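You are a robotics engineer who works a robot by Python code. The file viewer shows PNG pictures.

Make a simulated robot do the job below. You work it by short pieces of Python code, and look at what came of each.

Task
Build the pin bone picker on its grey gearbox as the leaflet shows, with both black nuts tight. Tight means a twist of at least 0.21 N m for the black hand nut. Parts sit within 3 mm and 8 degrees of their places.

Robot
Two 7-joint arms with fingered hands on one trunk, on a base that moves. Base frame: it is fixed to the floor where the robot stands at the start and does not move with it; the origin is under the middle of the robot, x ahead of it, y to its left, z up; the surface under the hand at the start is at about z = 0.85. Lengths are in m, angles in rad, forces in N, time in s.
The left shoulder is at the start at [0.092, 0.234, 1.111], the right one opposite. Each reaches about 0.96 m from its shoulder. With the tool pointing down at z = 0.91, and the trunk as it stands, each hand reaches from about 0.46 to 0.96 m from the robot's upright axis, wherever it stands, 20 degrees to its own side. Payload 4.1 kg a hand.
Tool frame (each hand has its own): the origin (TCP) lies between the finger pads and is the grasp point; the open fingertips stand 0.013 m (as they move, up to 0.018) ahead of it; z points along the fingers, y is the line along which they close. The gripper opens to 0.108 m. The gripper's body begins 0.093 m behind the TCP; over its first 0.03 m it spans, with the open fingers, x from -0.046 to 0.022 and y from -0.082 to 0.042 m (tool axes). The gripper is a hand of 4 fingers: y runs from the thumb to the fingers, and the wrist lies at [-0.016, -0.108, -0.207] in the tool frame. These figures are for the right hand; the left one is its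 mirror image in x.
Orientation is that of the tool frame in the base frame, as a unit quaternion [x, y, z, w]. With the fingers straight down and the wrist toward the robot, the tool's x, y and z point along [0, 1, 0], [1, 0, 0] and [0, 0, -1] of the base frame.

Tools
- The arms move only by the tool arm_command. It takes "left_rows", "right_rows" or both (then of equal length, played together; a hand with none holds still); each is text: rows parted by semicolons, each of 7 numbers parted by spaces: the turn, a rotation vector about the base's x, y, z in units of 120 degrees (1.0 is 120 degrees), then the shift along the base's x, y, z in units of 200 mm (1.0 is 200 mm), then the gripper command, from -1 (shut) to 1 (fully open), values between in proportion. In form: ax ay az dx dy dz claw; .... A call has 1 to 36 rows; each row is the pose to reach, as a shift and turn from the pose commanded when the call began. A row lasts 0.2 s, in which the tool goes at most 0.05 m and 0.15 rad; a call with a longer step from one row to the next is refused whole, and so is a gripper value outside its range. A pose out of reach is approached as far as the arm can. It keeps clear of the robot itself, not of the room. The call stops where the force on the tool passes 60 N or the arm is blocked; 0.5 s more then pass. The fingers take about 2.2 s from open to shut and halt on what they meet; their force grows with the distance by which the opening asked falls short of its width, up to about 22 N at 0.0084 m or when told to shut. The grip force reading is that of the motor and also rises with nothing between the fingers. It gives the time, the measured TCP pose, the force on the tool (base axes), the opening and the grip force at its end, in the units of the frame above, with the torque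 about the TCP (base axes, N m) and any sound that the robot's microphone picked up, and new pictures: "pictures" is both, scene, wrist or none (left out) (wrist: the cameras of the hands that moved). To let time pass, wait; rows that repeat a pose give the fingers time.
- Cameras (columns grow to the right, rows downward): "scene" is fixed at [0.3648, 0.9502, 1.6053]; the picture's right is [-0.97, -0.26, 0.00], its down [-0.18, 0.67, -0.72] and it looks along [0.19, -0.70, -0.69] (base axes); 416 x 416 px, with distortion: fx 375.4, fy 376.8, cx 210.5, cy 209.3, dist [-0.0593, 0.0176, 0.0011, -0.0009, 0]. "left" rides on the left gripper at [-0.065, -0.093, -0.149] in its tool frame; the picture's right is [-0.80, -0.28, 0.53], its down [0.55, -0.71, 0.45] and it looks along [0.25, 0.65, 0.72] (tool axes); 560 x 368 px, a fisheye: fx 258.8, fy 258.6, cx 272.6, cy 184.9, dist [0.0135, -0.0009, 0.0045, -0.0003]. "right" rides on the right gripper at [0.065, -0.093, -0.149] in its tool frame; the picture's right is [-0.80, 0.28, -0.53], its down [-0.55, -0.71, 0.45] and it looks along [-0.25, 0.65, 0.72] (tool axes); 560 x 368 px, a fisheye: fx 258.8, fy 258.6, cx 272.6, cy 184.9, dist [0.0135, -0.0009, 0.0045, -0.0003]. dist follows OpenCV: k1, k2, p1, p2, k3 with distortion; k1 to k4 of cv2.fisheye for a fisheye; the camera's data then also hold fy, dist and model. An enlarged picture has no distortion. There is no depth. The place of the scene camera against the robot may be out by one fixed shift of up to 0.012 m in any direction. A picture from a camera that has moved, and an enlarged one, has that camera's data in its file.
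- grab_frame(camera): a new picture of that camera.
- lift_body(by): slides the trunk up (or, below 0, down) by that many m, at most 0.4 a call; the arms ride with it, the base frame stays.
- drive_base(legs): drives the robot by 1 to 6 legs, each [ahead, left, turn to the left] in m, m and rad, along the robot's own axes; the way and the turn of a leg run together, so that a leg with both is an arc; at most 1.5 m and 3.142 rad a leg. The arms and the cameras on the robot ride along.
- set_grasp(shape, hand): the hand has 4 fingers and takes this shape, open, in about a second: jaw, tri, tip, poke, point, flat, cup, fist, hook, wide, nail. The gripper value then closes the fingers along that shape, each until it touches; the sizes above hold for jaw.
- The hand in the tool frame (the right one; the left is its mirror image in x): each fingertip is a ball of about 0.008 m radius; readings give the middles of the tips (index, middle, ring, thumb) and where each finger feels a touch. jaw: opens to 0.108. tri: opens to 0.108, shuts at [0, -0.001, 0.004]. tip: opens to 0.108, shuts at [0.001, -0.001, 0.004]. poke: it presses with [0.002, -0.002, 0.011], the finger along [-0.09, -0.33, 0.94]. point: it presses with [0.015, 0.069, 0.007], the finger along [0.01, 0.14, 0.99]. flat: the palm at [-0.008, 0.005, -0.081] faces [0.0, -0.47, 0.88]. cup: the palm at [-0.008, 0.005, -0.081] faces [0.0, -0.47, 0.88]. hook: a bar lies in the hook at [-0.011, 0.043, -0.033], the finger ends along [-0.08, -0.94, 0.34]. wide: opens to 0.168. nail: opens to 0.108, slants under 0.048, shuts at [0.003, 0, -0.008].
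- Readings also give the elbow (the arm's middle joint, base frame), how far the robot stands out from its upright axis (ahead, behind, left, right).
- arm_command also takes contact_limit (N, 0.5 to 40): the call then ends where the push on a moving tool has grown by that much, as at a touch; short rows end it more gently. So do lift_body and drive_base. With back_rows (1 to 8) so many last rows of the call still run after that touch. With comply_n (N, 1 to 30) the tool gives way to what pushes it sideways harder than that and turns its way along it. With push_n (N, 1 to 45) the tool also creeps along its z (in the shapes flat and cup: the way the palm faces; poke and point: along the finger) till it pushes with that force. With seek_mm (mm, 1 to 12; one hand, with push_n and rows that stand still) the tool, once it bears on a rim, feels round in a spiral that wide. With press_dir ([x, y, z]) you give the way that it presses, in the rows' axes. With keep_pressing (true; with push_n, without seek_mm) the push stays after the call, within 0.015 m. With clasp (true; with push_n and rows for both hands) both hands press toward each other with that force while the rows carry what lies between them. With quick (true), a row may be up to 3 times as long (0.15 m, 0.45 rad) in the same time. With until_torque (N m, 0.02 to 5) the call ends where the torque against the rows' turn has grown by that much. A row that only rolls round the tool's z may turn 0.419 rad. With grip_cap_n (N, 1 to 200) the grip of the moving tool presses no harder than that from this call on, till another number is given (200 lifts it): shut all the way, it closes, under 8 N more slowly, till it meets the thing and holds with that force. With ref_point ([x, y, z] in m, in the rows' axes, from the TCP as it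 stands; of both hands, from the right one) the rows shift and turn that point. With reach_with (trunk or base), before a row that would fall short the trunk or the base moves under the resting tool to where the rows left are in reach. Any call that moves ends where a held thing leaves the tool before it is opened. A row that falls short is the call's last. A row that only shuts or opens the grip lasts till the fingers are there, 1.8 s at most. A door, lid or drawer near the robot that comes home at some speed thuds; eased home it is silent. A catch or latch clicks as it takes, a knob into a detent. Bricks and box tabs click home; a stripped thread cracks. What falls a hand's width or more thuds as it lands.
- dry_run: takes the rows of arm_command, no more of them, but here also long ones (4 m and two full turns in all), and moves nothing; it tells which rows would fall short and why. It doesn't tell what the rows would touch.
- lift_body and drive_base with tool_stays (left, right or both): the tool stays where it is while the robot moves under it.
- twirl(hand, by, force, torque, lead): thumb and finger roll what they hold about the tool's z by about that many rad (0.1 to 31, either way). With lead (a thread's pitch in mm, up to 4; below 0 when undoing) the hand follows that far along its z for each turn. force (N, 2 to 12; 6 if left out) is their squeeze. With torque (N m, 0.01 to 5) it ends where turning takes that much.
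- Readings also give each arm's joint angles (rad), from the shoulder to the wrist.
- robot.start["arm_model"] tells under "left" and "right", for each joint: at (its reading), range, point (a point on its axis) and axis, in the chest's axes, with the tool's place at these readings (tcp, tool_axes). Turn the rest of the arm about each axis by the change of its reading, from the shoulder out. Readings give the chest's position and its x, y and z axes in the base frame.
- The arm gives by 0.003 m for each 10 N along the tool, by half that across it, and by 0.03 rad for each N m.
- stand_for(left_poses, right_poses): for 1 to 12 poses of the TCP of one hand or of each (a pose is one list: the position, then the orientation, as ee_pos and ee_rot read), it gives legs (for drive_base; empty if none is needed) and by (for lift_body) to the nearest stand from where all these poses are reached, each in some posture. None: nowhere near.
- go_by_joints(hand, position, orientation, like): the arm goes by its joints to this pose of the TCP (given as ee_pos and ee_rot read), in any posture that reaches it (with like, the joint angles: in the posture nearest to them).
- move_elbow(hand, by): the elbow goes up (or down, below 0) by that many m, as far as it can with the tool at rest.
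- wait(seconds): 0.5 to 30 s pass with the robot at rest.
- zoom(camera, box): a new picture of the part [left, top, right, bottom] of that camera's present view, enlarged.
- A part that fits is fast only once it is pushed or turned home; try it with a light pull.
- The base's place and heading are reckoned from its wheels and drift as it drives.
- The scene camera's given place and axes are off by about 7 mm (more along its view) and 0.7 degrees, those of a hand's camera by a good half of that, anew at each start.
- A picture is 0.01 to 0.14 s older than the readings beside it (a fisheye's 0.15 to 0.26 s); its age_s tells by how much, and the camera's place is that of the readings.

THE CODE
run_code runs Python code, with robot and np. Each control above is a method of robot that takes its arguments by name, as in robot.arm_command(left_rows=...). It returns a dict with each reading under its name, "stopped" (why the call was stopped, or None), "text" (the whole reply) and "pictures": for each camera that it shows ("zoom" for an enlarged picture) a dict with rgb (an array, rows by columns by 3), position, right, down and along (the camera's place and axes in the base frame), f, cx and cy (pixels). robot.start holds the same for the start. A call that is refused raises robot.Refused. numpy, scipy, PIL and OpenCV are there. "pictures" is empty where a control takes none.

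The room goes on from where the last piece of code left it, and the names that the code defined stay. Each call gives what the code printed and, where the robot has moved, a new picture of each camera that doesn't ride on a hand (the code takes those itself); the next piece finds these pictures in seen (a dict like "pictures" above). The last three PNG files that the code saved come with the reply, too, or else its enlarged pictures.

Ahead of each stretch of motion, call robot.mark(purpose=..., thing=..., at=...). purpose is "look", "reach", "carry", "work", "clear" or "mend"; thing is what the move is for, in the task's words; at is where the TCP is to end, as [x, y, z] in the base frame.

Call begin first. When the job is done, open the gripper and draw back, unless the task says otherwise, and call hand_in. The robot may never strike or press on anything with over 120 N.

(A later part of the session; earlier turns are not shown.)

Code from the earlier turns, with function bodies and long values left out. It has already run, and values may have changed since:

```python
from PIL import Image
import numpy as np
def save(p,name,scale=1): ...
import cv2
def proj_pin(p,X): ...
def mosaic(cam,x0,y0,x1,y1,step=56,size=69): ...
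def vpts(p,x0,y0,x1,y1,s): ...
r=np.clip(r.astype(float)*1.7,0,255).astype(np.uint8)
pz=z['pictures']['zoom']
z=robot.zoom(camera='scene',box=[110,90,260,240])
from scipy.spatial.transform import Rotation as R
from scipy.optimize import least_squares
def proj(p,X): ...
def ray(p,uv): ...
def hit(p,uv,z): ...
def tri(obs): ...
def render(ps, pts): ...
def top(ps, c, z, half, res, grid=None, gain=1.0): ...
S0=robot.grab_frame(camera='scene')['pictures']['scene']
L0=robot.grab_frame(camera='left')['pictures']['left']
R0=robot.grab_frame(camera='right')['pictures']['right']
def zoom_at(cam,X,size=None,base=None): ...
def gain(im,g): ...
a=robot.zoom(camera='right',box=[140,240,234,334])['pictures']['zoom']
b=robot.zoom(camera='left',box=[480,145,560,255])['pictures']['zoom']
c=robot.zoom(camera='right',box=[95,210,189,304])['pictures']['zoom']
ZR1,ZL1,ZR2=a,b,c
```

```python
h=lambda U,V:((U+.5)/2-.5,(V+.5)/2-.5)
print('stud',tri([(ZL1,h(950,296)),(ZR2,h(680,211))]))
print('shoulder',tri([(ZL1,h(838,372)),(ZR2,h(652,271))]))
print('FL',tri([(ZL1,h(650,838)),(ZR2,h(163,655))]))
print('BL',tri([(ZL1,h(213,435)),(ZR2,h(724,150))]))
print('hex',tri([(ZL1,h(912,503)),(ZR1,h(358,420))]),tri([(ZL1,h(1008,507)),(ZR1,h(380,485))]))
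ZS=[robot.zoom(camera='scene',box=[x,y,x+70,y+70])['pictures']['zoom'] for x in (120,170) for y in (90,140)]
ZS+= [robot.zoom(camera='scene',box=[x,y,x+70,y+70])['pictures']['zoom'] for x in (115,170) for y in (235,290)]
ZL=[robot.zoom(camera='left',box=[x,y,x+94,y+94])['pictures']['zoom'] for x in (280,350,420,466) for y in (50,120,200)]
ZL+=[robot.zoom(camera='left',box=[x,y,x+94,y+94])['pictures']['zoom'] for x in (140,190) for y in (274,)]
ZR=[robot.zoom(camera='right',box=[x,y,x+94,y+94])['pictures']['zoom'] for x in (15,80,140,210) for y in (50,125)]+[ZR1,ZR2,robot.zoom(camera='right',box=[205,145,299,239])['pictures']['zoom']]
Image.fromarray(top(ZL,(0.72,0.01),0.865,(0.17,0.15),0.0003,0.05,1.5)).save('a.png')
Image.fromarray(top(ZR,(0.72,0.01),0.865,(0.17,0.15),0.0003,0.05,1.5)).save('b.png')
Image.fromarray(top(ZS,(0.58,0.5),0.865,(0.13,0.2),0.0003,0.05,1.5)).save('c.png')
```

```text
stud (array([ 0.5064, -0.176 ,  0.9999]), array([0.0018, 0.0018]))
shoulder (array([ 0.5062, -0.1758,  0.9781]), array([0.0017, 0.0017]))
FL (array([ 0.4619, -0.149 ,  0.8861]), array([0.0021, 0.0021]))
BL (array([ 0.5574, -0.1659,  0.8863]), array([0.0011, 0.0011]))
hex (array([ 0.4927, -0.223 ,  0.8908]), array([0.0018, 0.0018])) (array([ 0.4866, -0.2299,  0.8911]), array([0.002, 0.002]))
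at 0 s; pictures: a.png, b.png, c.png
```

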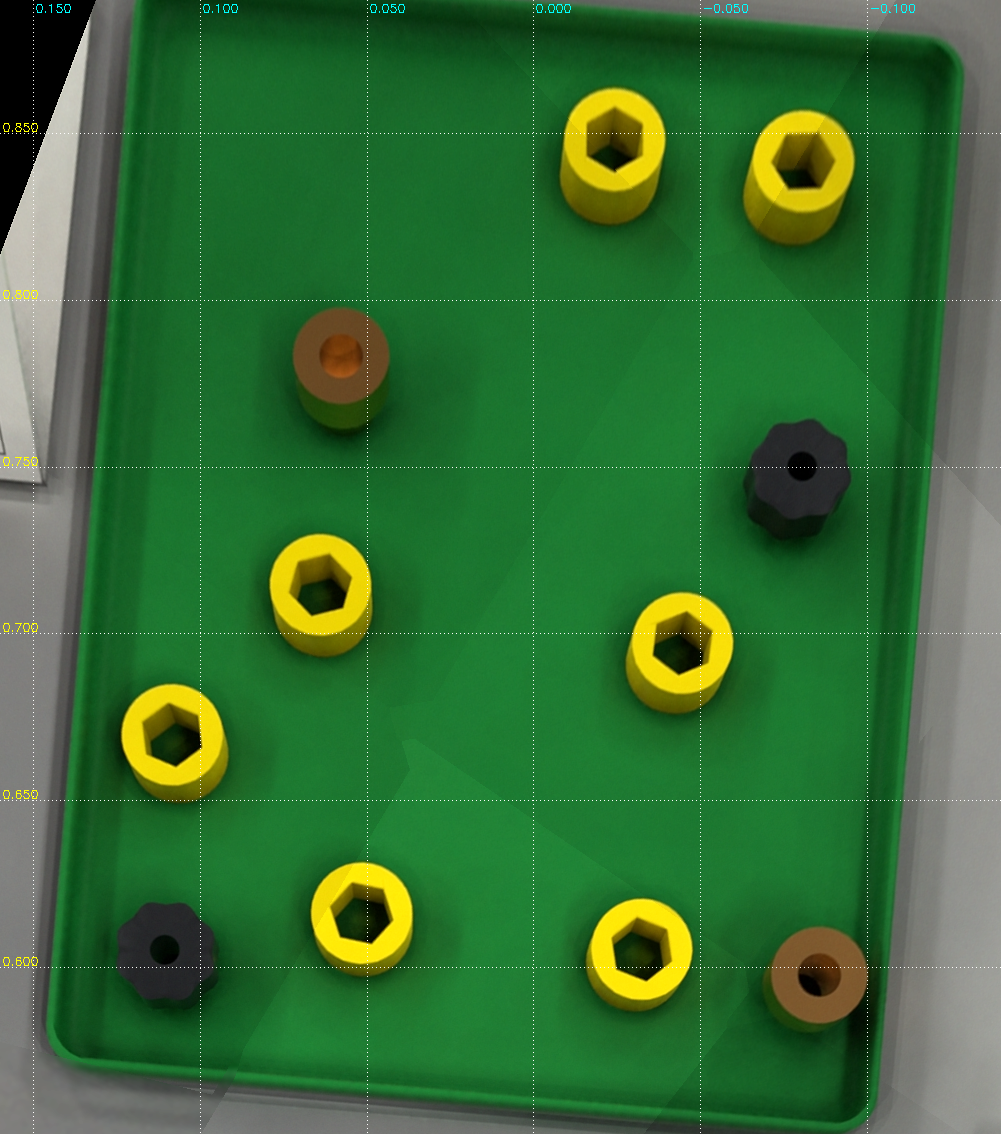

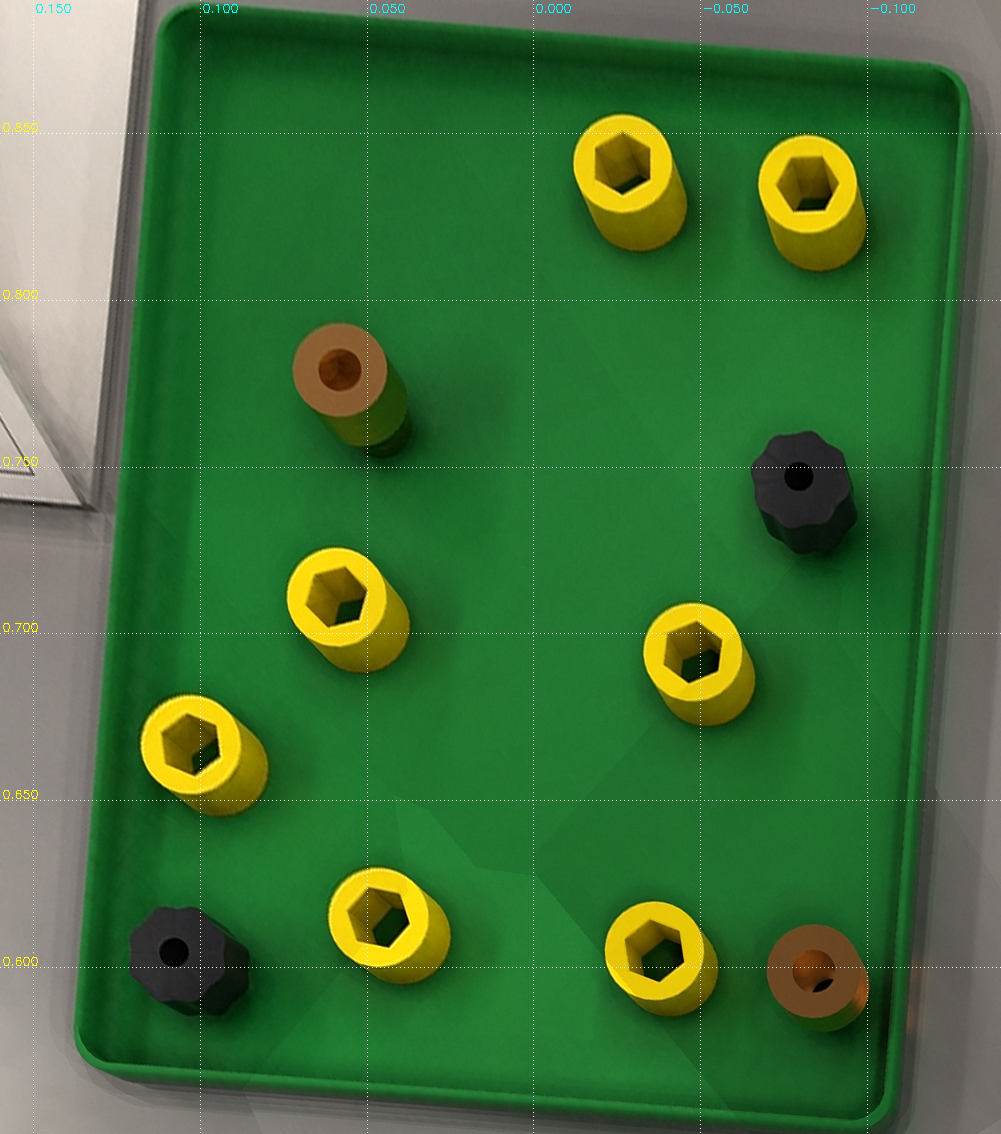

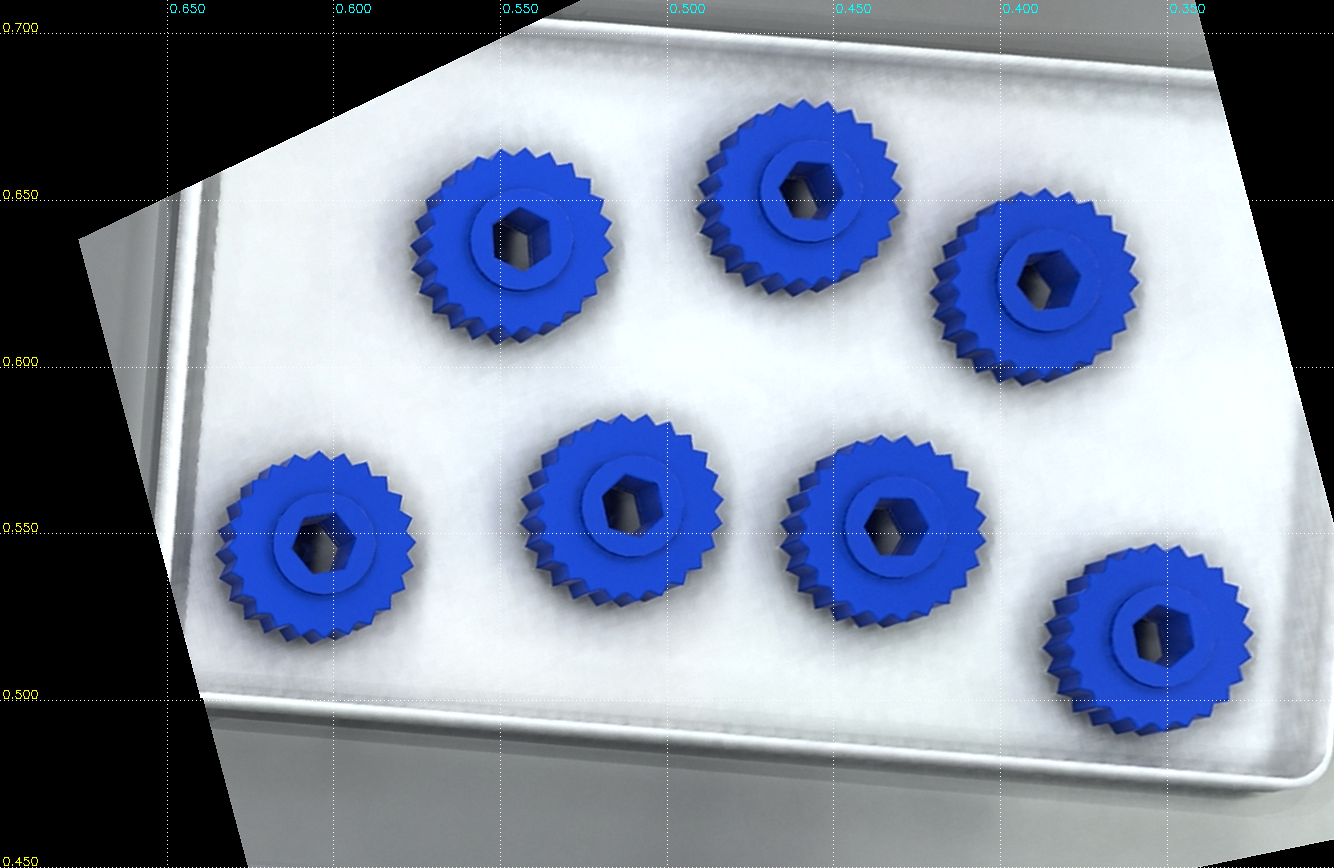

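```python
from scipy.ndimage import gaussian_filter1d, map_coordinates
def sample(p,X):
    uv=proj(p,X).astype(np.float32)
    return cv2.remap(p['rgb'].astype(np.float32),uv[...,0],uv[...,1],cv2.INTER_CUBIC,borderMode=cv2.BORDER_REPLICATE),uv
def hexr(phi,th,a):  # th: direction of a vertex
    return a/np.cos(((phi-th)%(np.pi/3))-np.pi/6)
def radial_edges(p,c,rlo,rhi,mode,n=180,thr=0.35,B=None,minG=1.0):
    # mode 'in': first edge going inward from rhi; 'out': first going outward from rlo; 'max'
    B=np.eye(3) if B is None else B
    phi=np.arange(n)*2*np.pi/n
    rlo=np.broadcast_to(rlo,(n,)) if not callable(rlo) else rlo(phi); rhi=np.broadcast_to(rhi,(n,)) if not callable(rhi) else rhi(phi)
    m=int(np.max(rhi-rlo)/0.00005)+1
    rr=rlo[:,None]+(rhi-rlo)[:,None]*np.linspace(0,1,m)[None]
    X=np.array(c)+(rr*np.cos(phi)[:,None])[...,None]*B[:,0]+(rr*np.sin(phi)[:,None])[...,None]*B[:,1]
    I,uv=sample(p,X)
    G=np.linalg.norm(gaussian_filter1d(I,3,axis=1,order=1,mode='nearest'),axis=2)
    H,W,_=p['rgb'].shape
    out=[]
    for i in range(n):
        if uv[i].min()<1 or uv[i,:,0].max()>W-2 or uv[i,:,1].max()>H-2: continue
        g=G[i]; pk=[j for j in range(2,m-2) if g[j]>=g[j-1] and g[j]>g[j+1] and g[j]>max(thr*g.max(),minG)]
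        if not pk: continue
        j=pk[-1] if mode=='in' else pk[0] if mode=='out' else max(pk,key=lambda j:g[j])
        out.append((rr[i,j]*np.cos(phi[i]),rr[i,j]*np.sin(phi[i])))
    return np.array(out).reshape(-1,2)
def fit_hex_pts(P,a0=0.0085):
    best=None
    for th0 in np.radians([0,15,30,45]):
        def f(q):
            d=P-q[:2]*1e-3; ph=np.arctan2(d[:,1],d[:,0]); 
            return np.hypot(*d.T)*np.cos(((ph-q[2])%(np.pi/3))-np.pi/6)*1e3-q[3]
        s=least_squares(f,[0,0,th0,a0*1e3],loss='soft_l1',f_scale=0.3); s=least_squares(f,s.x,loss='cauchy',f_scale=0.1)
        if best is None or s.cost<best.cost: best=s
    return best.x[:2]*1e-3,best.x[2]%(np.pi/3),best.x[3]*1e-3,np.sum(np.abs(best.fun)<0.2)
def fit_hex(p,c,rhi=0.0128,B=None,minG=0.6,thr=0.2):
    B=np.eye(3) if B is None else B
    c=np.array(c,float)
    for it in range(3):
        P=radial_edges(p,c,0.0055,rhi,'in',B=B,minG=minG,thr=thr)
        if len(P)<20: return None
        d,th,a,n=fit_hex_pts(P); c=c+B[:,:2]@d
    P=radial_edges(p,c,lambda ph:hexr(ph,th,a)-0.0007,lambda ph:hexr(ph,th,a)+0.0007,'max',B=B,minG=0.3)
    d,th,a,n=fit_hex_pts(P); c=c+B[:,:2]@d
    return dict(c=c,th=np.degrees(th),af=2*a,n=int(n),uv=proj(p,c))
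def fit_circ(p,c,r0,w=0.0015,mode='max',B=None,minG=0.3,iters=3):
    B=np.eye(3) if B is None else B
    c=np.array(c,float)
    for it in range(iters):
        ww=w if it<iters-1 else min(w,0.0007)
        P=radial_edges(p,c,max(r0-ww,0.0005),r0+ww,mode,B=B,minG=minG)
        if len(P)<20: return None
        f=lambda q:np.hypot(*(P*1e3-q[:2]).T)-q[2]
        s=least_squares(f,[0,0,r0*1e3],loss='soft_l1',f_scale=0.3); s=least_squares(f,s.x,loss='cauchy',f_scale=0.1)
        c=c+B[:,:2]@s.x[:2]*1e-3; r0=s.x[2]*1e-3
    return dict(c=c,d=2*r0,n=int(np.sum(np.abs(s.fun)<0.2)),uv=proj(p,c))
def draw_fit(p,ft,half=0.02,res=0.00012,g=1.4):
    c=ft['c']; im=top(p,c[:2],c[2],half,res,None,g).copy()
    def px(x,y): return (int(round((half-y)/res*16)),int(round((half-x)/res*16)))
    if 'af' in ft:
        r_=ft['af']/np.sqrt(3); 
        for k in range(6):
            a=np.radians(ft['th']+60*k); cv2.circle(im,px(r_*np.cos(a),r_*np.sin(a)),40,(255,0,0),-1,cv2.LINE_AA,4)
    else:
        for a in np.radians(np.arange(0,360,15)): cv2.circle(im,px(ft['d']/2*np.cos(a),ft['d']/2*np.sin(a)),24,(255,0,0),-1,cv2.LINE_AA,4)
    return im
def sheet(ims,name,cols=4):
    H=max(i.shape[0] for i in ims);W=max(i.shape[1] for i in ims)
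    rows=(len(ims)+cols-1)//cols; o=np.zeros((rows*H,min(cols,len(ims))*W,3),np.uint8)
    for k,i in enumerate(ims): o[k//cols*H:k//cols*H+i.shape[0],k%cols*W:k%cols*W+i.shape[1]]=i
    Image.fromarray(o).save(name)
def pxy(U,V,c,half,res): return np.array([c[0]+half[0]-V*res,c[1]+half[1]-U*res])
spL=[(362,913),(641,949),(173,735),(321,584),(682,643),(614,139),(803,161)]
spR=[(378,917),(654,950),(190,745),(336,596),(692,651),(622,163),(807,184)]
OBS=[]  # (cam, picture geometry, feature, uv)
def geo(p): return {k:v for k,v in p.items() if k!='rgb'}
ims=[];FIT={}
for cam,base,lst in (('left',L0,spL),('right',R0,spR)):
    for i,(U,V) in enumerate(lst):
        c=np.r_[pxy(U,V,(0.72,0.01),(0.17,0.15),0.0003),0.865]
        p=zoom_at(cam,c,base=base); ft=fit_hex(p,c); fc=fit_circ(p,ft['c'],0.015,mode='out')
        print(cam,i,ft['c'],round(ft['th'],1),round(ft['af']*1e3,2),ft['n'],fc['c'],round(fc['d']*1e3,2),fc['n'])
        OBS.append((cam,geo(p),'sp%d'%i,ft['uv'])); ims.append(draw_fit(p,ft,0.018,0.00015)); FIT[cam,'sp%d'%i]=(p,ft)
sheet(ims,'a.png',7)
```

```text
left 0 [0.6162 0.0516 0.865 ] 18.1 16.81 180 [0.6162 0.0516 0.865 ] 30.34 180
left 1 [ 0.6053 -0.0323  0.865 ] 8.4 16.81 180 [ 0.6053 -0.0323  0.865 ] 30.32 178
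left 2 [0.6697 0.1085 0.865 ] 6.8 16.82 180 [0.6697 0.1085 0.865 ] 30.36 177
left 3 [0.7148 0.064  0.865 ] 44.1 16.81 180 [0.7148 0.064  0.865 ] 30.37 174
left 4 [ 0.6972 -0.0446  0.865 ] 53.0 16.76 180 [ 0.6972 -0.0446  0.865 ] 30.32 176
left 5 [ 0.8484 -0.0242  0.865 ] 59.5 16.73 173 [ 0.8484 -0.0242  0.865 ] 30.36 171
left 6 [ 0.8417 -0.0809  0.865 ] 31.8 16.71 166 [ 0.8416 -0.0809  0.865 ] 30.37 169
right 0 [0.6149 0.0465 0.865 ] 18.3 16.68 179 [0.6149 0.0466 0.865 ] 29.73 180
right 1 [ 0.6049 -0.0361  0.865 ] 8.8 16.55 180 [ 0.6049 -0.0361  0.865 ] 29.62 180
right 2 [0.6666 0.1028 0.865 ] 7.3 16.83 147 [0.6668 0.1029 0.865 ] 29.78 176
right 3 [0.7109 0.0591 0.865 ] 44.4 16.76 153 [0.7111 0.0593 0.865 ] 29.67 175
right 4 [ 0.6945 -0.0476  0.865 ] 53.1 16.5 180 [ 0.6945 -0.0476  0.865 ] 29.54 178
right 5 [ 0.8408 -0.0269  0.865 ] 0.1 16.64 155 [ 0.841  -0.0269  0.865 ] 29.47 176
right 6 [ 0.8346 -0.0824  0.865 ] 32.1 16.66 171 [ 0.8348 -0.0823  0.865 ] 29.42 171
at 0 s; pictures: a.png
```

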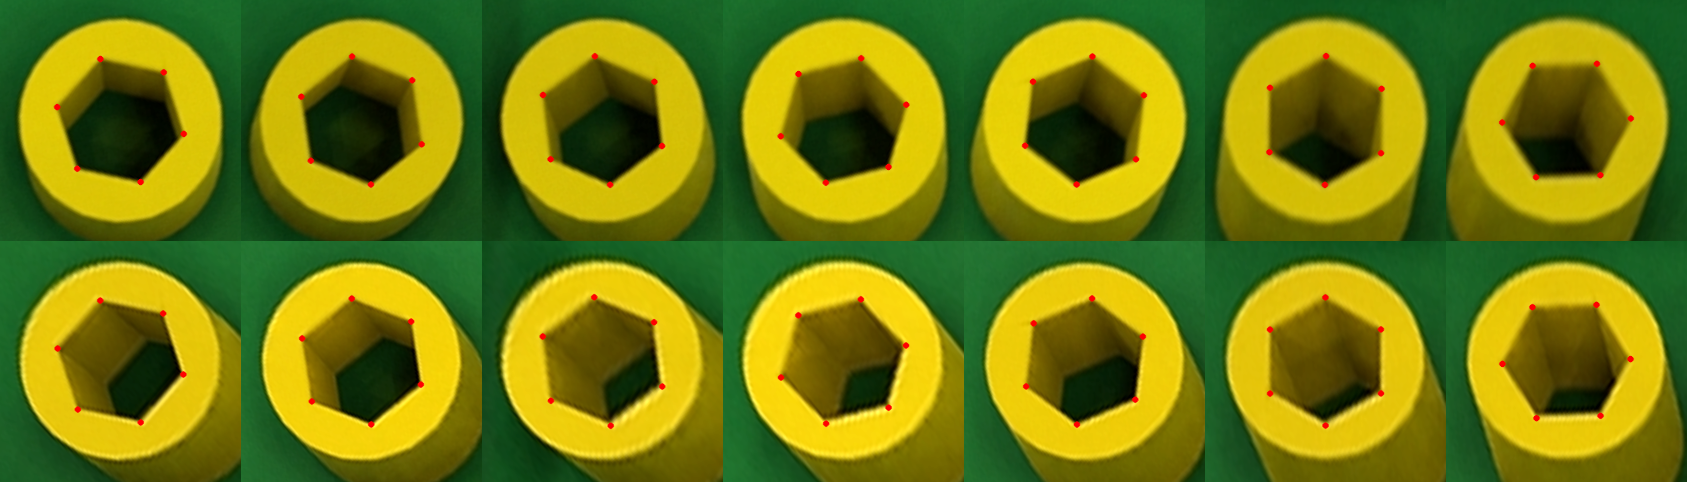

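```python
ims=[]
def obs_hex(cam,base,name,c,**kw):
    p=zoom_at(cam,c,base=base); ft=fit_hex(p,c,**kw)
    print(cam,name,ft['c'],round(ft['th'],1),round(ft['af']*1e3,2),ft['n'])
    OBS.append((cam,geo(p),name,ft['uv'])); ims.append(draw_fit(p,ft,0.018,0.00015)); FIT[cam,name]=(p,ft)
def obs_circ(cam,base,name,c,r0,**kw):
    p=zoom_at(cam,c,base=base); ft=fit_circ(p,c,r0,**kw)
    print(cam,name,ft['c'],round(ft['d']*1e3,2),ft['n'])
    OBS.append((cam,geo(p),name,ft['uv'])); ims.append(draw_fit(p,ft,0.018,0.00015)); FIT[cam,name]=(p,ft)
dS=[(1164,635),(1049,279),(896,526),(811,190),(632,505),(522,238),(325,543)]
for i,(U,V) in enumerate(dS): obs_hex('scene',S0,'d%d'%i,np.r_[pxy(U,V,(0.58,0.5),(0.13,0.2),0.0003),0.865])
sheet(ims,'a.png',7)
Image.fromarray(top(ZS,(0.75,-0.1),0.865,(0.17,0.3),0.0004,0.05,1.5)).save('b.png')
Image.fromarray(top(ZL,(0.58,0.5),0.865,(0.13,0.2),0.0003,0.05,1.5)).save('c.png')
```

```text
scene d0 [0.5194 0.351  0.865 ] 10.4 17.08 178
scene d1 [0.626  0.3854 0.865 ] 37.4 17.08 177
scene d2 [0.5522 0.4311 0.865 ] 29.4 17.07 179
scene d3 [0.6527 0.4568 0.865 ] 25.2 17.05 179
scene d4 [0.5585 0.5102 0.865 ] 12.3 17.07 180
scene d5 [0.6385 0.5435 0.865 ] 3.7 16.97 177
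scene d6 [0.5472 0.6028 0.865 ] 39.1 17.04 180
at 0 s; pictures: a.png, b.png, c.png
```

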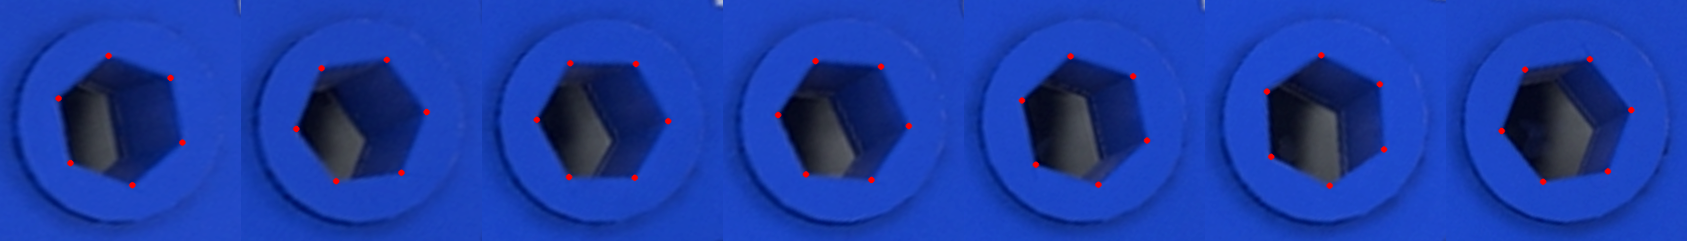

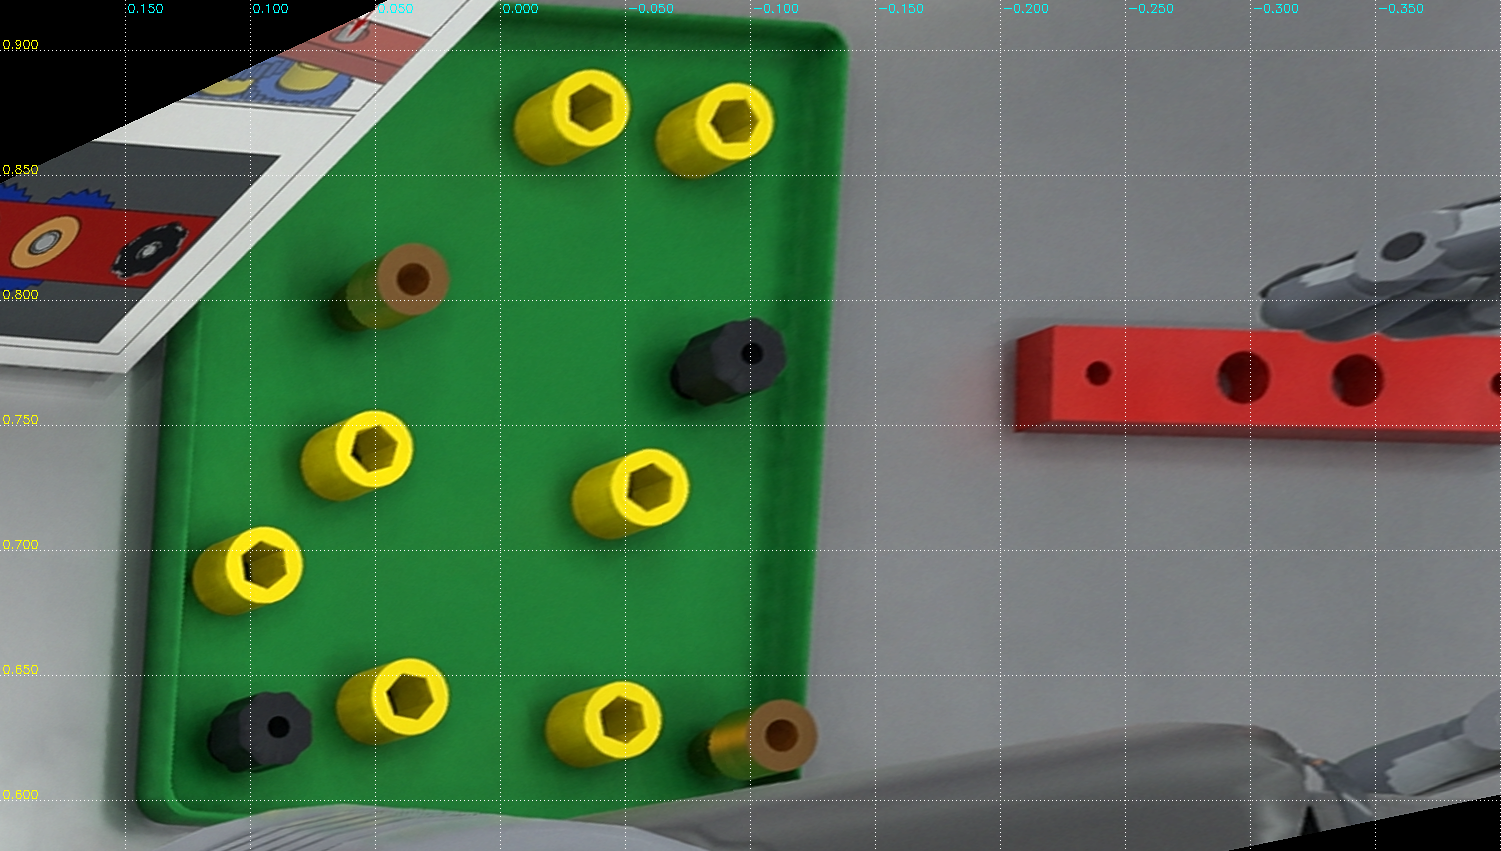

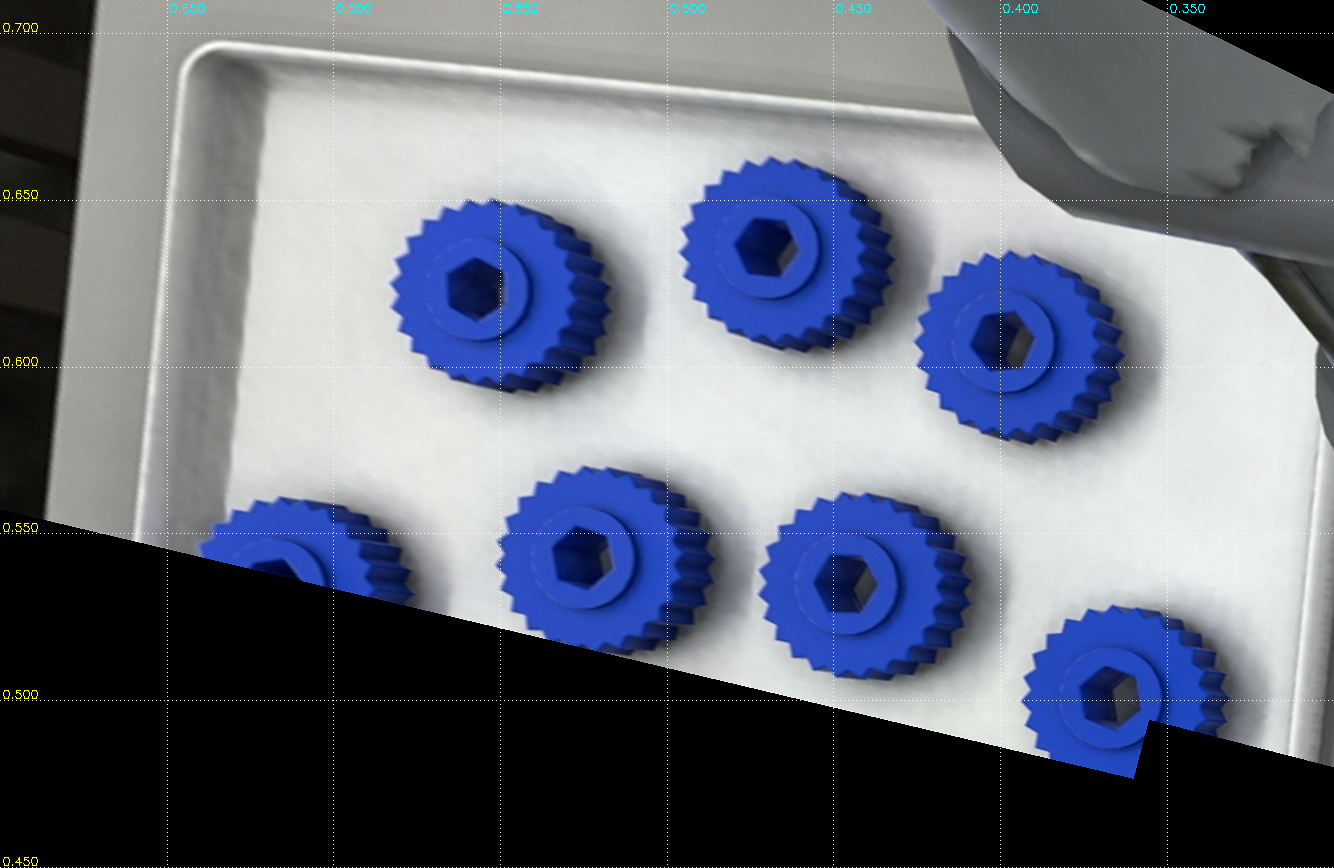

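```python
ims=[]
dL=[(1110,697),(1003,341),(846,583),(766,247),(582,557),(476,288)]
for i,(U,V) in enumerate(dL): obs_hex('left',L0,'d%d'%i,np.r_[pxy(U,V,(0.58,0.5),(0.13,0.2),0.0003),0.865])
spS=[(410,697),(623,719),(264,565),(375,448),(651,487),(591,108),(735,121)]
for i,(U,V) in enumerate(spS): obs_hex('scene',S0,'sp%d'%i,np.r_[pxy(U,V,(0.75,-0.1),(0.17,0.3),0.0004),0.865])
gs=lambda U,V:np.r_[pxy(U,V,(0.75,-0.1),(0.17,0.3),0.0004),0.865]
gl=lambda U,V:np.r_[pxy(U,V,(0.72,0.01),(0.17,0.15),0.0003),0.865]
for nm,r0,s,l,r_ in (('b0',0.0064,(782,735),(819,974),(814,971)),('b1',0.0064,(413,279),(341,355),(340,370)),('n0',0.0043,(278,726),(164,949),(174,952)),('n1',0.0043,(752,353),(802,466),(798,476))):
    obs_circ('scene',S0,nm,gs(*s),r0); obs_circ('left',L0,nm,gl(*l),r0); obs_circ('right',R0,nm,gl(*r_),r0)
for nm,r0,s in (('h0',0.005,(1098,373)),('h1',0.0105,(1243,377)),('h2',0.0105,(1358,380))):
    obs_circ('scene',S0,nm,gs(*s),r0)
sheet(ims,'a.png',7)
Image.fromarray(np.vstack([top(ZL,(0.73,-0.305),0.865,(0.04,0.12),0.0002,0.05,1.5),top(ZR,(0.73,-0.305),0.865,(0.04,0.12),0.0002,0.05,1.5)])).save('b.png')
```

```text
left d0 [0.5008 0.3671 0.865 ] 9.2 17.0 105
left d1 [0.6077 0.3996 0.865 ] 36.7 16.97 169
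left d2 [0.5349 0.4465 0.865 ] 28.5 17.0 164
left d3 [0.6359 0.4702 0.865 ] 24.8 16.92 146
left d4 [0.5426 0.5254 0.865 ] 10.7 16.85 151
left d5 [0.6232 0.5574 0.865 ] 1.6 16.82 149
scene sp0 [0.6416 0.0361 0.865 ] 18.9 16.95 177
scene sp1 [ 0.6324 -0.049   0.865 ] 9.3 17.04 169
scene sp2 [0.6942 0.0945 0.865 ] 7.8 16.95 170
scene sp3 [0.7403 0.0509 0.865 ] 45.3 17.49 141
scene sp4 [ 0.7247 -0.0593  0.865 ] 54.1 17.47 134
scene sp5 [ 0.8763 -0.0354  0.865 ] 1.4 18.15 104
scene sp6 [ 0.8709 -0.0927  0.865 ] 32.3 18.17 108
scene b0 [ 0.6255 -0.1121  0.865 ] 13.01 160
left b0 [ 0.5976 -0.0857  0.865 ] 12.96 180
right b0 [ 0.5988 -0.0839  0.865 ] 12.85 175
scene b1 [0.8086 0.0348 0.865 ] 12.93 170
left b1 [0.7834 0.0578 0.865 ] 13.13 162
right b1 [0.7792 0.0582 0.865 ] 12.76 175
scene n0 [0.6293 0.0887 0.865 ] 8.74 177
left n0 [0.6052 0.1107 0.865 ] 8.85 180
right n0 [0.6045 0.108  0.865 ] 8.66 164
scene n1 [ 0.7787 -0.1008  0.865 ] 8.66 158
left n1 [ 0.7502 -0.0805  0.865 ] 8.75 180
right n1 [ 0.7471 -0.0796  0.865 ] 8.66 180
scene h0 [ 0.7707 -0.2392  0.865 ] 9.65 134
scene h1 [ 0.7689 -0.2971  0.865 ] 20.94 146
scene h2 [ 0.7679 -0.3428  0.865 ] 20.89 152
at 0 s; pictures: a.png, b.png
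```

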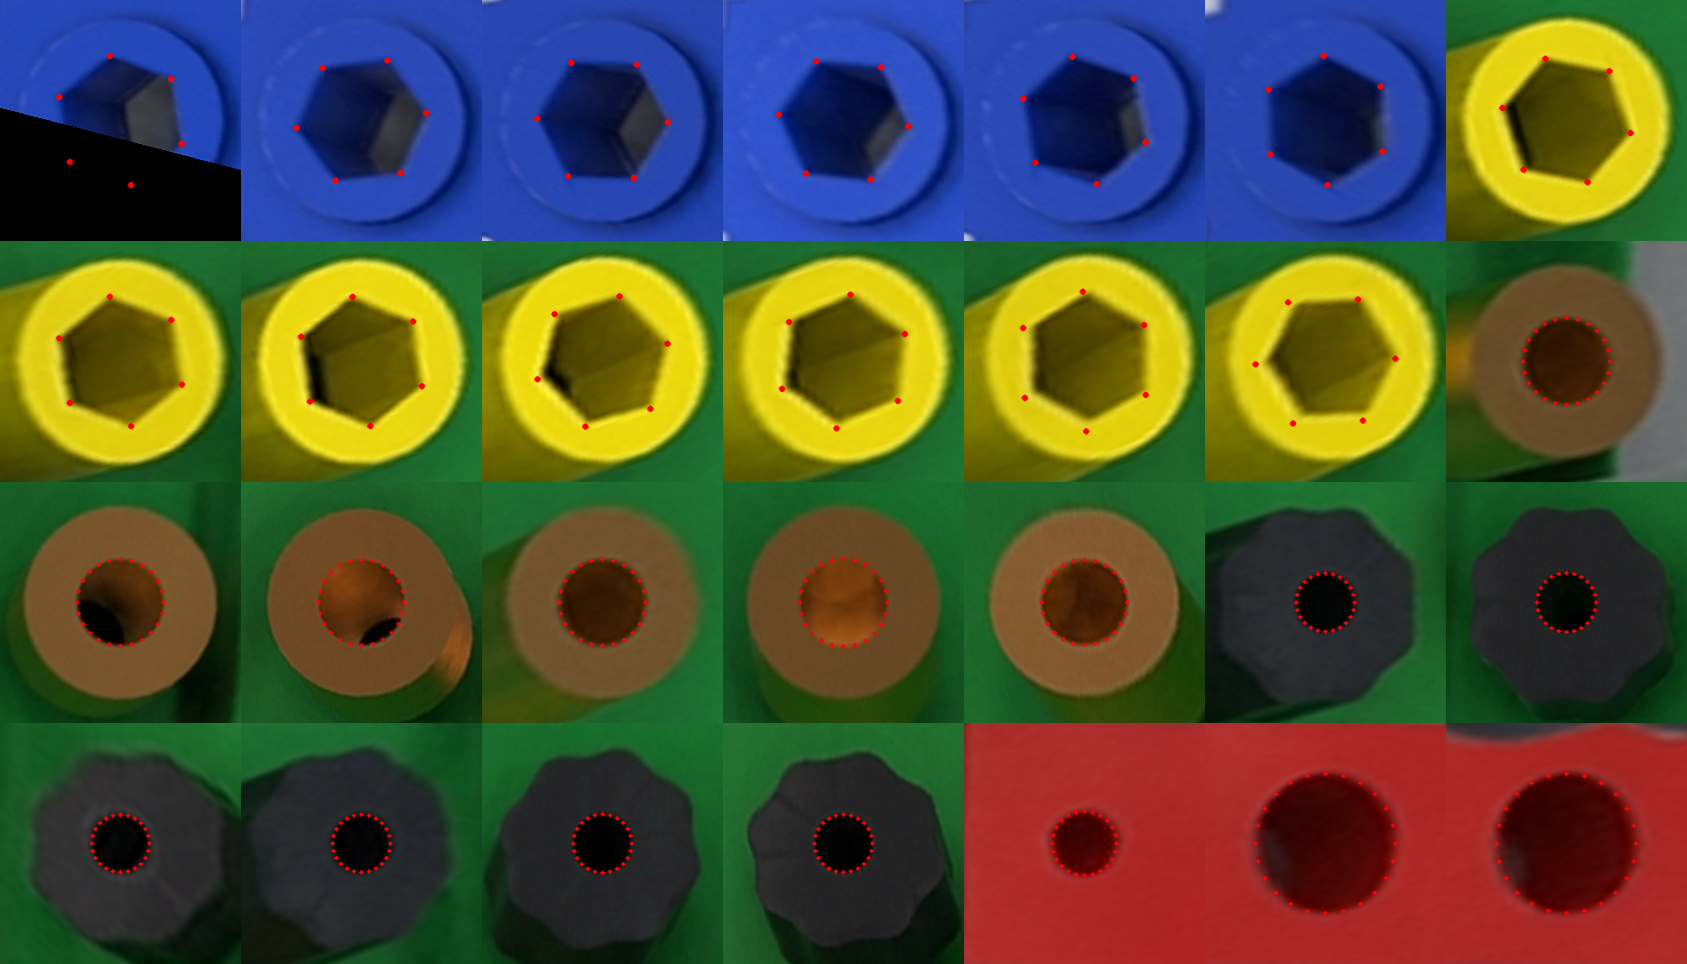

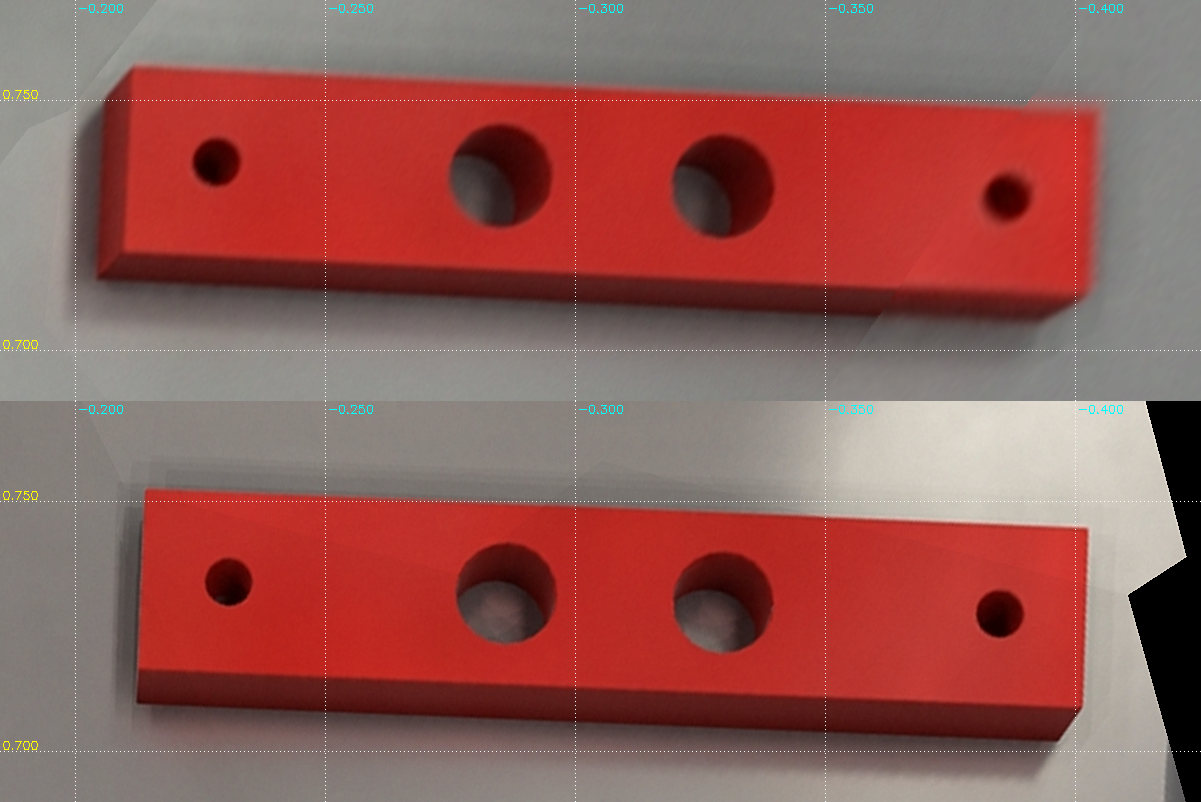

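```python
ims=[]
OBS=[o for o in OBS if not o[2].startswith('sp') and not (o[0]=='left' and o[2]=='d0')]
for i in range(7):
    for cam in ('left','right','scene'):
        p,f0=FIT[cam,'sp%d'%i]; ft=fit_hex(p,f0['c'],thr=0.6); FIT[cam,'sp%d'%i]=(p,ft)
        print(cam,i,ft['c'],round(ft['th'],1),round(ft['af']*1e3,2),ft['n']); OBS.append((cam,geo(p),'sp%d'%i,ft['uv']))
gb=lambda U,V:np.r_[pxy(U,V,(0.73,-0.305),(0.04,0.12),0.0002),0.865]
for nm,r0,l,r_ in (('h0',0.0047,(217,161),(228,581)),('h1',0.0102,(501,176),(506,593)),('h2',0.0102,(723,186),(723,602)),('h3',0.0047,(1008,197),(1000,613))):
    obs_circ('left',L0,nm,gb(*l),r0); obs_circ('right',R0,nm,gb(r_[0],r_[1]-401),r0)
OBS+=[('left',geo(ZL1),'studL',h(950,296)),('right',geo(ZR2),'studL',h(680,211)),('left',geo(ZL1),'FL',h(650,838)),('right',geo(ZR2),'FL',h(163,655)),('left',geo(ZL1),'BL',h(213,435)),('right',geo(ZR2),'BL',h(724,150))]
CAL={c:np.zeros(6) for c in ('left','right','scene')}
def corr(cam,p,q=None):
    q=CAL[cam] if q is None else q
    M=np.stack([p['right'],p['down'],p['along']],1); U,_,Vt=np.linalg.svd(M); M=U@Vt
    M2=M@R.from_rotvec(q[3:]).as_matrix(); o=dict(p)
    o['position']=p['position']+M@q[:3]; o['right'],o['down'],o['along']=M2.T
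    return o
GROUP=lambda n:'sp' if n.startswith('sp') else 'd' if n[0]=='d' and n[1].isdigit() else 'b' if n in('b0','b1') else 'n' if n in('n0','n1') else 'h' if n in('h0','h1','h2','h3') else None
PTS={}; FIXED=[]  # FIXED: (name, xyz, sigma) priors
def BA(verbose=True,poseSig=0.0003):
    from collections import Counter
    cnt=Counter(o[2] for o in OBS); names=[n for n in cnt if cnt[n]>=2 or GROUP(n) or any(f[0]==n for f in FIXED)]
    ob=[o for o in OBS if o[2] in names]
    X0=[]
    for n in names:
        oo=[(corr(o[0],o[1]),o[3]) for o in ob if o[2]==n]
        X0.append(PTS[n] if n in PTS else tri(oo)[0] if len(oo)>1 else hit(oo[0][0],oo[0][1],0.865))
    cams=['left','right','scene']; idx={n:i for i,n in enumerate(names)}
    views=sorted({(o[0],tuple(np.round(o[1]['position'],4))) for o in ob if o[0]!='scene'}); vi={v:i for i,v in enumerate(views)}
    M=np.array([(lambda U,S,V:U@V)(*np.linalg.svd(np.stack([o[1]['right'],o[1]['down'],o[1]['along']],1))) for o in ob])
    P=np.array([o[1]['position'] for o in ob]); D=np.einsum('nji,nj->ni',M,np.array([ray(o[1],o[3]) for o in ob]))
    ci=np.array([cams.index(o[0]) for o in ob]); pi=np.array([idx[o[2]] for o in ob]); wi=np.array([vi.get((o[0],tuple(np.round(o[1]['position'],4))),len(views)) for o in ob])
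    sg=np.array([o[4] if len(o)>4 else (0.0003 if o[0]=='scene' else 0.0002) for o in ob])
    groups=sorted({GROUP(n) for n in names if GROUP(n)}); nv=len(views)
    def un(x): return x[:18].reshape(3,6),x[18:18+3*len(names)].reshape(-1,3),x[18+3*len(names):18+3*len(names)+len(groups)],x[18+3*len(names)+len(groups):].reshape(-1,6)
    def raw(x):
        q,X,gz,W=un(x); W=np.vstack([W,np.zeros(6)])
        qq=q[ci]+W[wi]
        d=np.einsum('nij,nj->ni',M,R.from_rotvec(qq[:,3:]).apply(D)); c=P+np.einsum('nij,nj->ni',M,qq[:,:3])
        return np.cross(X[pi]-c,d)
    def f(x):
        q,X,gz,W=un(x)
        e=(raw(x)/sg[:,None]).ravel(); e=np.sign(e)*np.sqrt(2*9*(np.sqrt(1+e*e/9)-1))
        pr=[(q[:2,:3]/0.0025).ravel(),(q[:2,3:]/0.005).ravel(),q[2,:3]/0.01,q[2,3:]/0.009,(W[:,:3]/poseSig).ravel(),(W[:,3:]/0.0008).ravel()]
        g=[(X[idx[n],2]-gz[groups.index(GROUP(n))])/0.0002 for n in names if GROUP(n)]
        fx=[(X[idx[n]]-v)/s for n,v,s in FIXED if n in idx]
        return np.concatenate([e]+pr+[g]+fx)
    x0=np.r_[np.concatenate([CAL[c] for c in cams]),np.ravel(X0),[0.865]*len(groups),np.zeros(6*nv)]
    s=least_squares(f,x0,x_scale=0.001); q,X,gz,W=un(s.x)
    for i,c in enumerate(cams): CAL[c]=q[i].copy()
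    for n in names: PTS[n]=X[idx[n]].copy()
    e=np.linalg.norm(raw(s.x),axis=1)
    sd=np.sqrt(np.diag(np.linalg.pinv(s.jac.T@s.jac)))
    if verbose:
        for i,c in enumerate(cams): print(c,(q[i]*1e3).round(2),'+-',(sd[6*i:6*i+6]*1e3).round(2))
        print('rms mm',np.sqrt(np.mean(e**2))*1e3,'worst',[(ob[i][0],ob[i][2],round(e[i]*1e3,2)) for i in np.argsort(-e)[:5]],dict(zip(groups,gz.round(4))))
        print('view dev',np.abs(W[:,:3]).max()*1e3,np.abs(W[:,3:]).max()*1e3)
    return names
for n in BA(): print(n,PTS[n])
```

```text
left 0 [0.6162 0.0516 0.865 ] 17.9 16.82 180
right 0 [0.6149 0.0466 0.865 ] 18.4 16.57 180
scene 0 [0.6416 0.0361 0.865 ] 19.0 16.96 175
left 1 [ 0.6053 -0.0323  0.865 ] 8.4 16.81 180
right 1 [ 0.6049 -0.0361  0.865 ] 8.8 16.56 180
scene 1 [ 0.6324 -0.049   0.865 ] 9.4 17.04 171
left 2 [0.6697 0.1085 0.865 ] 6.7 16.82 180
right 2 [0.6668 0.1029 0.865 ] 7.1 16.57 176
scene 2 [0.6942 0.0945 0.865 ] 8.1 16.95 168
left 3 [0.7148 0.064  0.865 ] 44.1 16.81 180
right 3 [0.7111 0.0593 0.865 ] 44.7 16.52 171
scene 3 [0.7406 0.0506 0.865 ] 45.1 17.02 165
left 4 [ 0.6972 -0.0446  0.865 ] 53.0 16.76 180
right 4 [ 0.6945 -0.0476  0.865 ] 53.1 16.5 180
scene 4 [ 0.725  -0.0595  0.865 ] 53.1 17.02 155
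left 5 [ 0.8484 -0.0242  0.865 ] 59.5 16.72 174
right 5 [ 0.841  -0.0268  0.865 ] 59.8 16.44 175
scene 5 [ 0.8769 -0.0361  0.865 ] 0.4 16.91 156
left 6 [ 0.8417 -0.0809  0.865 ] 31.7 16.72 168
right 6 [ 0.8348 -0.0824  0.865 ] 32.5 16.41 179
scene 6 [ 0.8715 -0.0936  0.865 ] 32.7 16.95 161
left h0 [ 0.7376 -0.2282  0.865 ] 9.49 176
right h0 [ 0.7339 -0.2305  0.865 ] 9.39 180
left h1 [ 0.735  -0.2851  0.865 ] 20.49 144
right h1 [ 0.7317 -0.286   0.865 ] 20.1 179
left h2 [ 0.7331 -0.3296  0.865 ] 20.11 97
right h2 [ 0.7299 -0.3292  0.865 ] 20.09 174
left h3 [ 0.7305 -0.3865  0.865 ] 9.34 117
right h3 [ 0.7275 -0.3847  0.865 ] 9.41 179
left [ 2.35 -2.17  3.94 -3.54 -0.96 -6.05] +- [1.87 1.81 1.81 2.35 2.33 2.51]
right [-0.27 -0.53 -4.82  3.49  9.84 -0.39] +- [1.97 1.97 1.82 2.3  2.19 2.52]
scene [ 7.66 10.84 -1.04 -2.55  7.9   8.18] +- [3.95 4.45 7.93 1.6  2.56 2.42]
rms mm 0.06905462962659205 worst [('scene', 'b1', np.float64(0.17)), ('scene', 'b0', np.float64(0.16)), ('scene', 'd3', np.float64(0.16)), ('right', 'h3', np.float64(0.14)), ('scene', 'sp1', np.float64(0.13))] {'b': np.float64(0.8704), 'd': np.float64(0.8631), 'h': np.float64(0.8562), 'n': np.float64(0.8674), 'sp': np.float64(0.8623)}
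view dev 0.06936647740529635 0.2518969413425141
d0 [0.5016 0.3626 0.8631]
d1 [0.6077 0.3954 0.8631]
d2 [0.5349 0.4415 0.8631]
d3 [0.6351 0.4657 0.863 ]
d4 [0.5421 0.5197 0.8631]
d5 [0.6219 0.5519 0.8631]
d6 [0.5321 0.6115 0.8631]
b0 [ 0.5988 -0.0854  0.8704]
b1 [0.7796 0.0563 0.8704]
n0 [0.6058 0.1074 0.8675]
n1 [ 0.7503 -0.0801  0.8674]
h0 [ 0.7466 -0.2333  0.8562]
h1 [ 0.7443 -0.2911  0.8562]
h2 [ 0.7426 -0.3363  0.8562]
sp0 [0.619  0.0495 0.8623]
sp1 [ 0.6088 -0.0344  0.8623]
sp2 [0.6719 0.1066 0.8624]
sp3 [0.7173 0.0626 0.8623]
sp4 [ 0.7006 -0.046   0.8623]
sp5 [ 0.8513 -0.0246  0.8623]
sp6 [ 0.8451 -0.0813  0.8623]
h3 [ 0.7405 -0.3943  0.8562]
studL [ 0.5091 -0.176   0.9993]
FL [ 0.4644 -0.1498  0.8871]
BL [ 0.5604 -0.1665  0.8861]
at 0 s; pictures: 110_zoom.png, 111_zoom.png, 112_zoom.png
```

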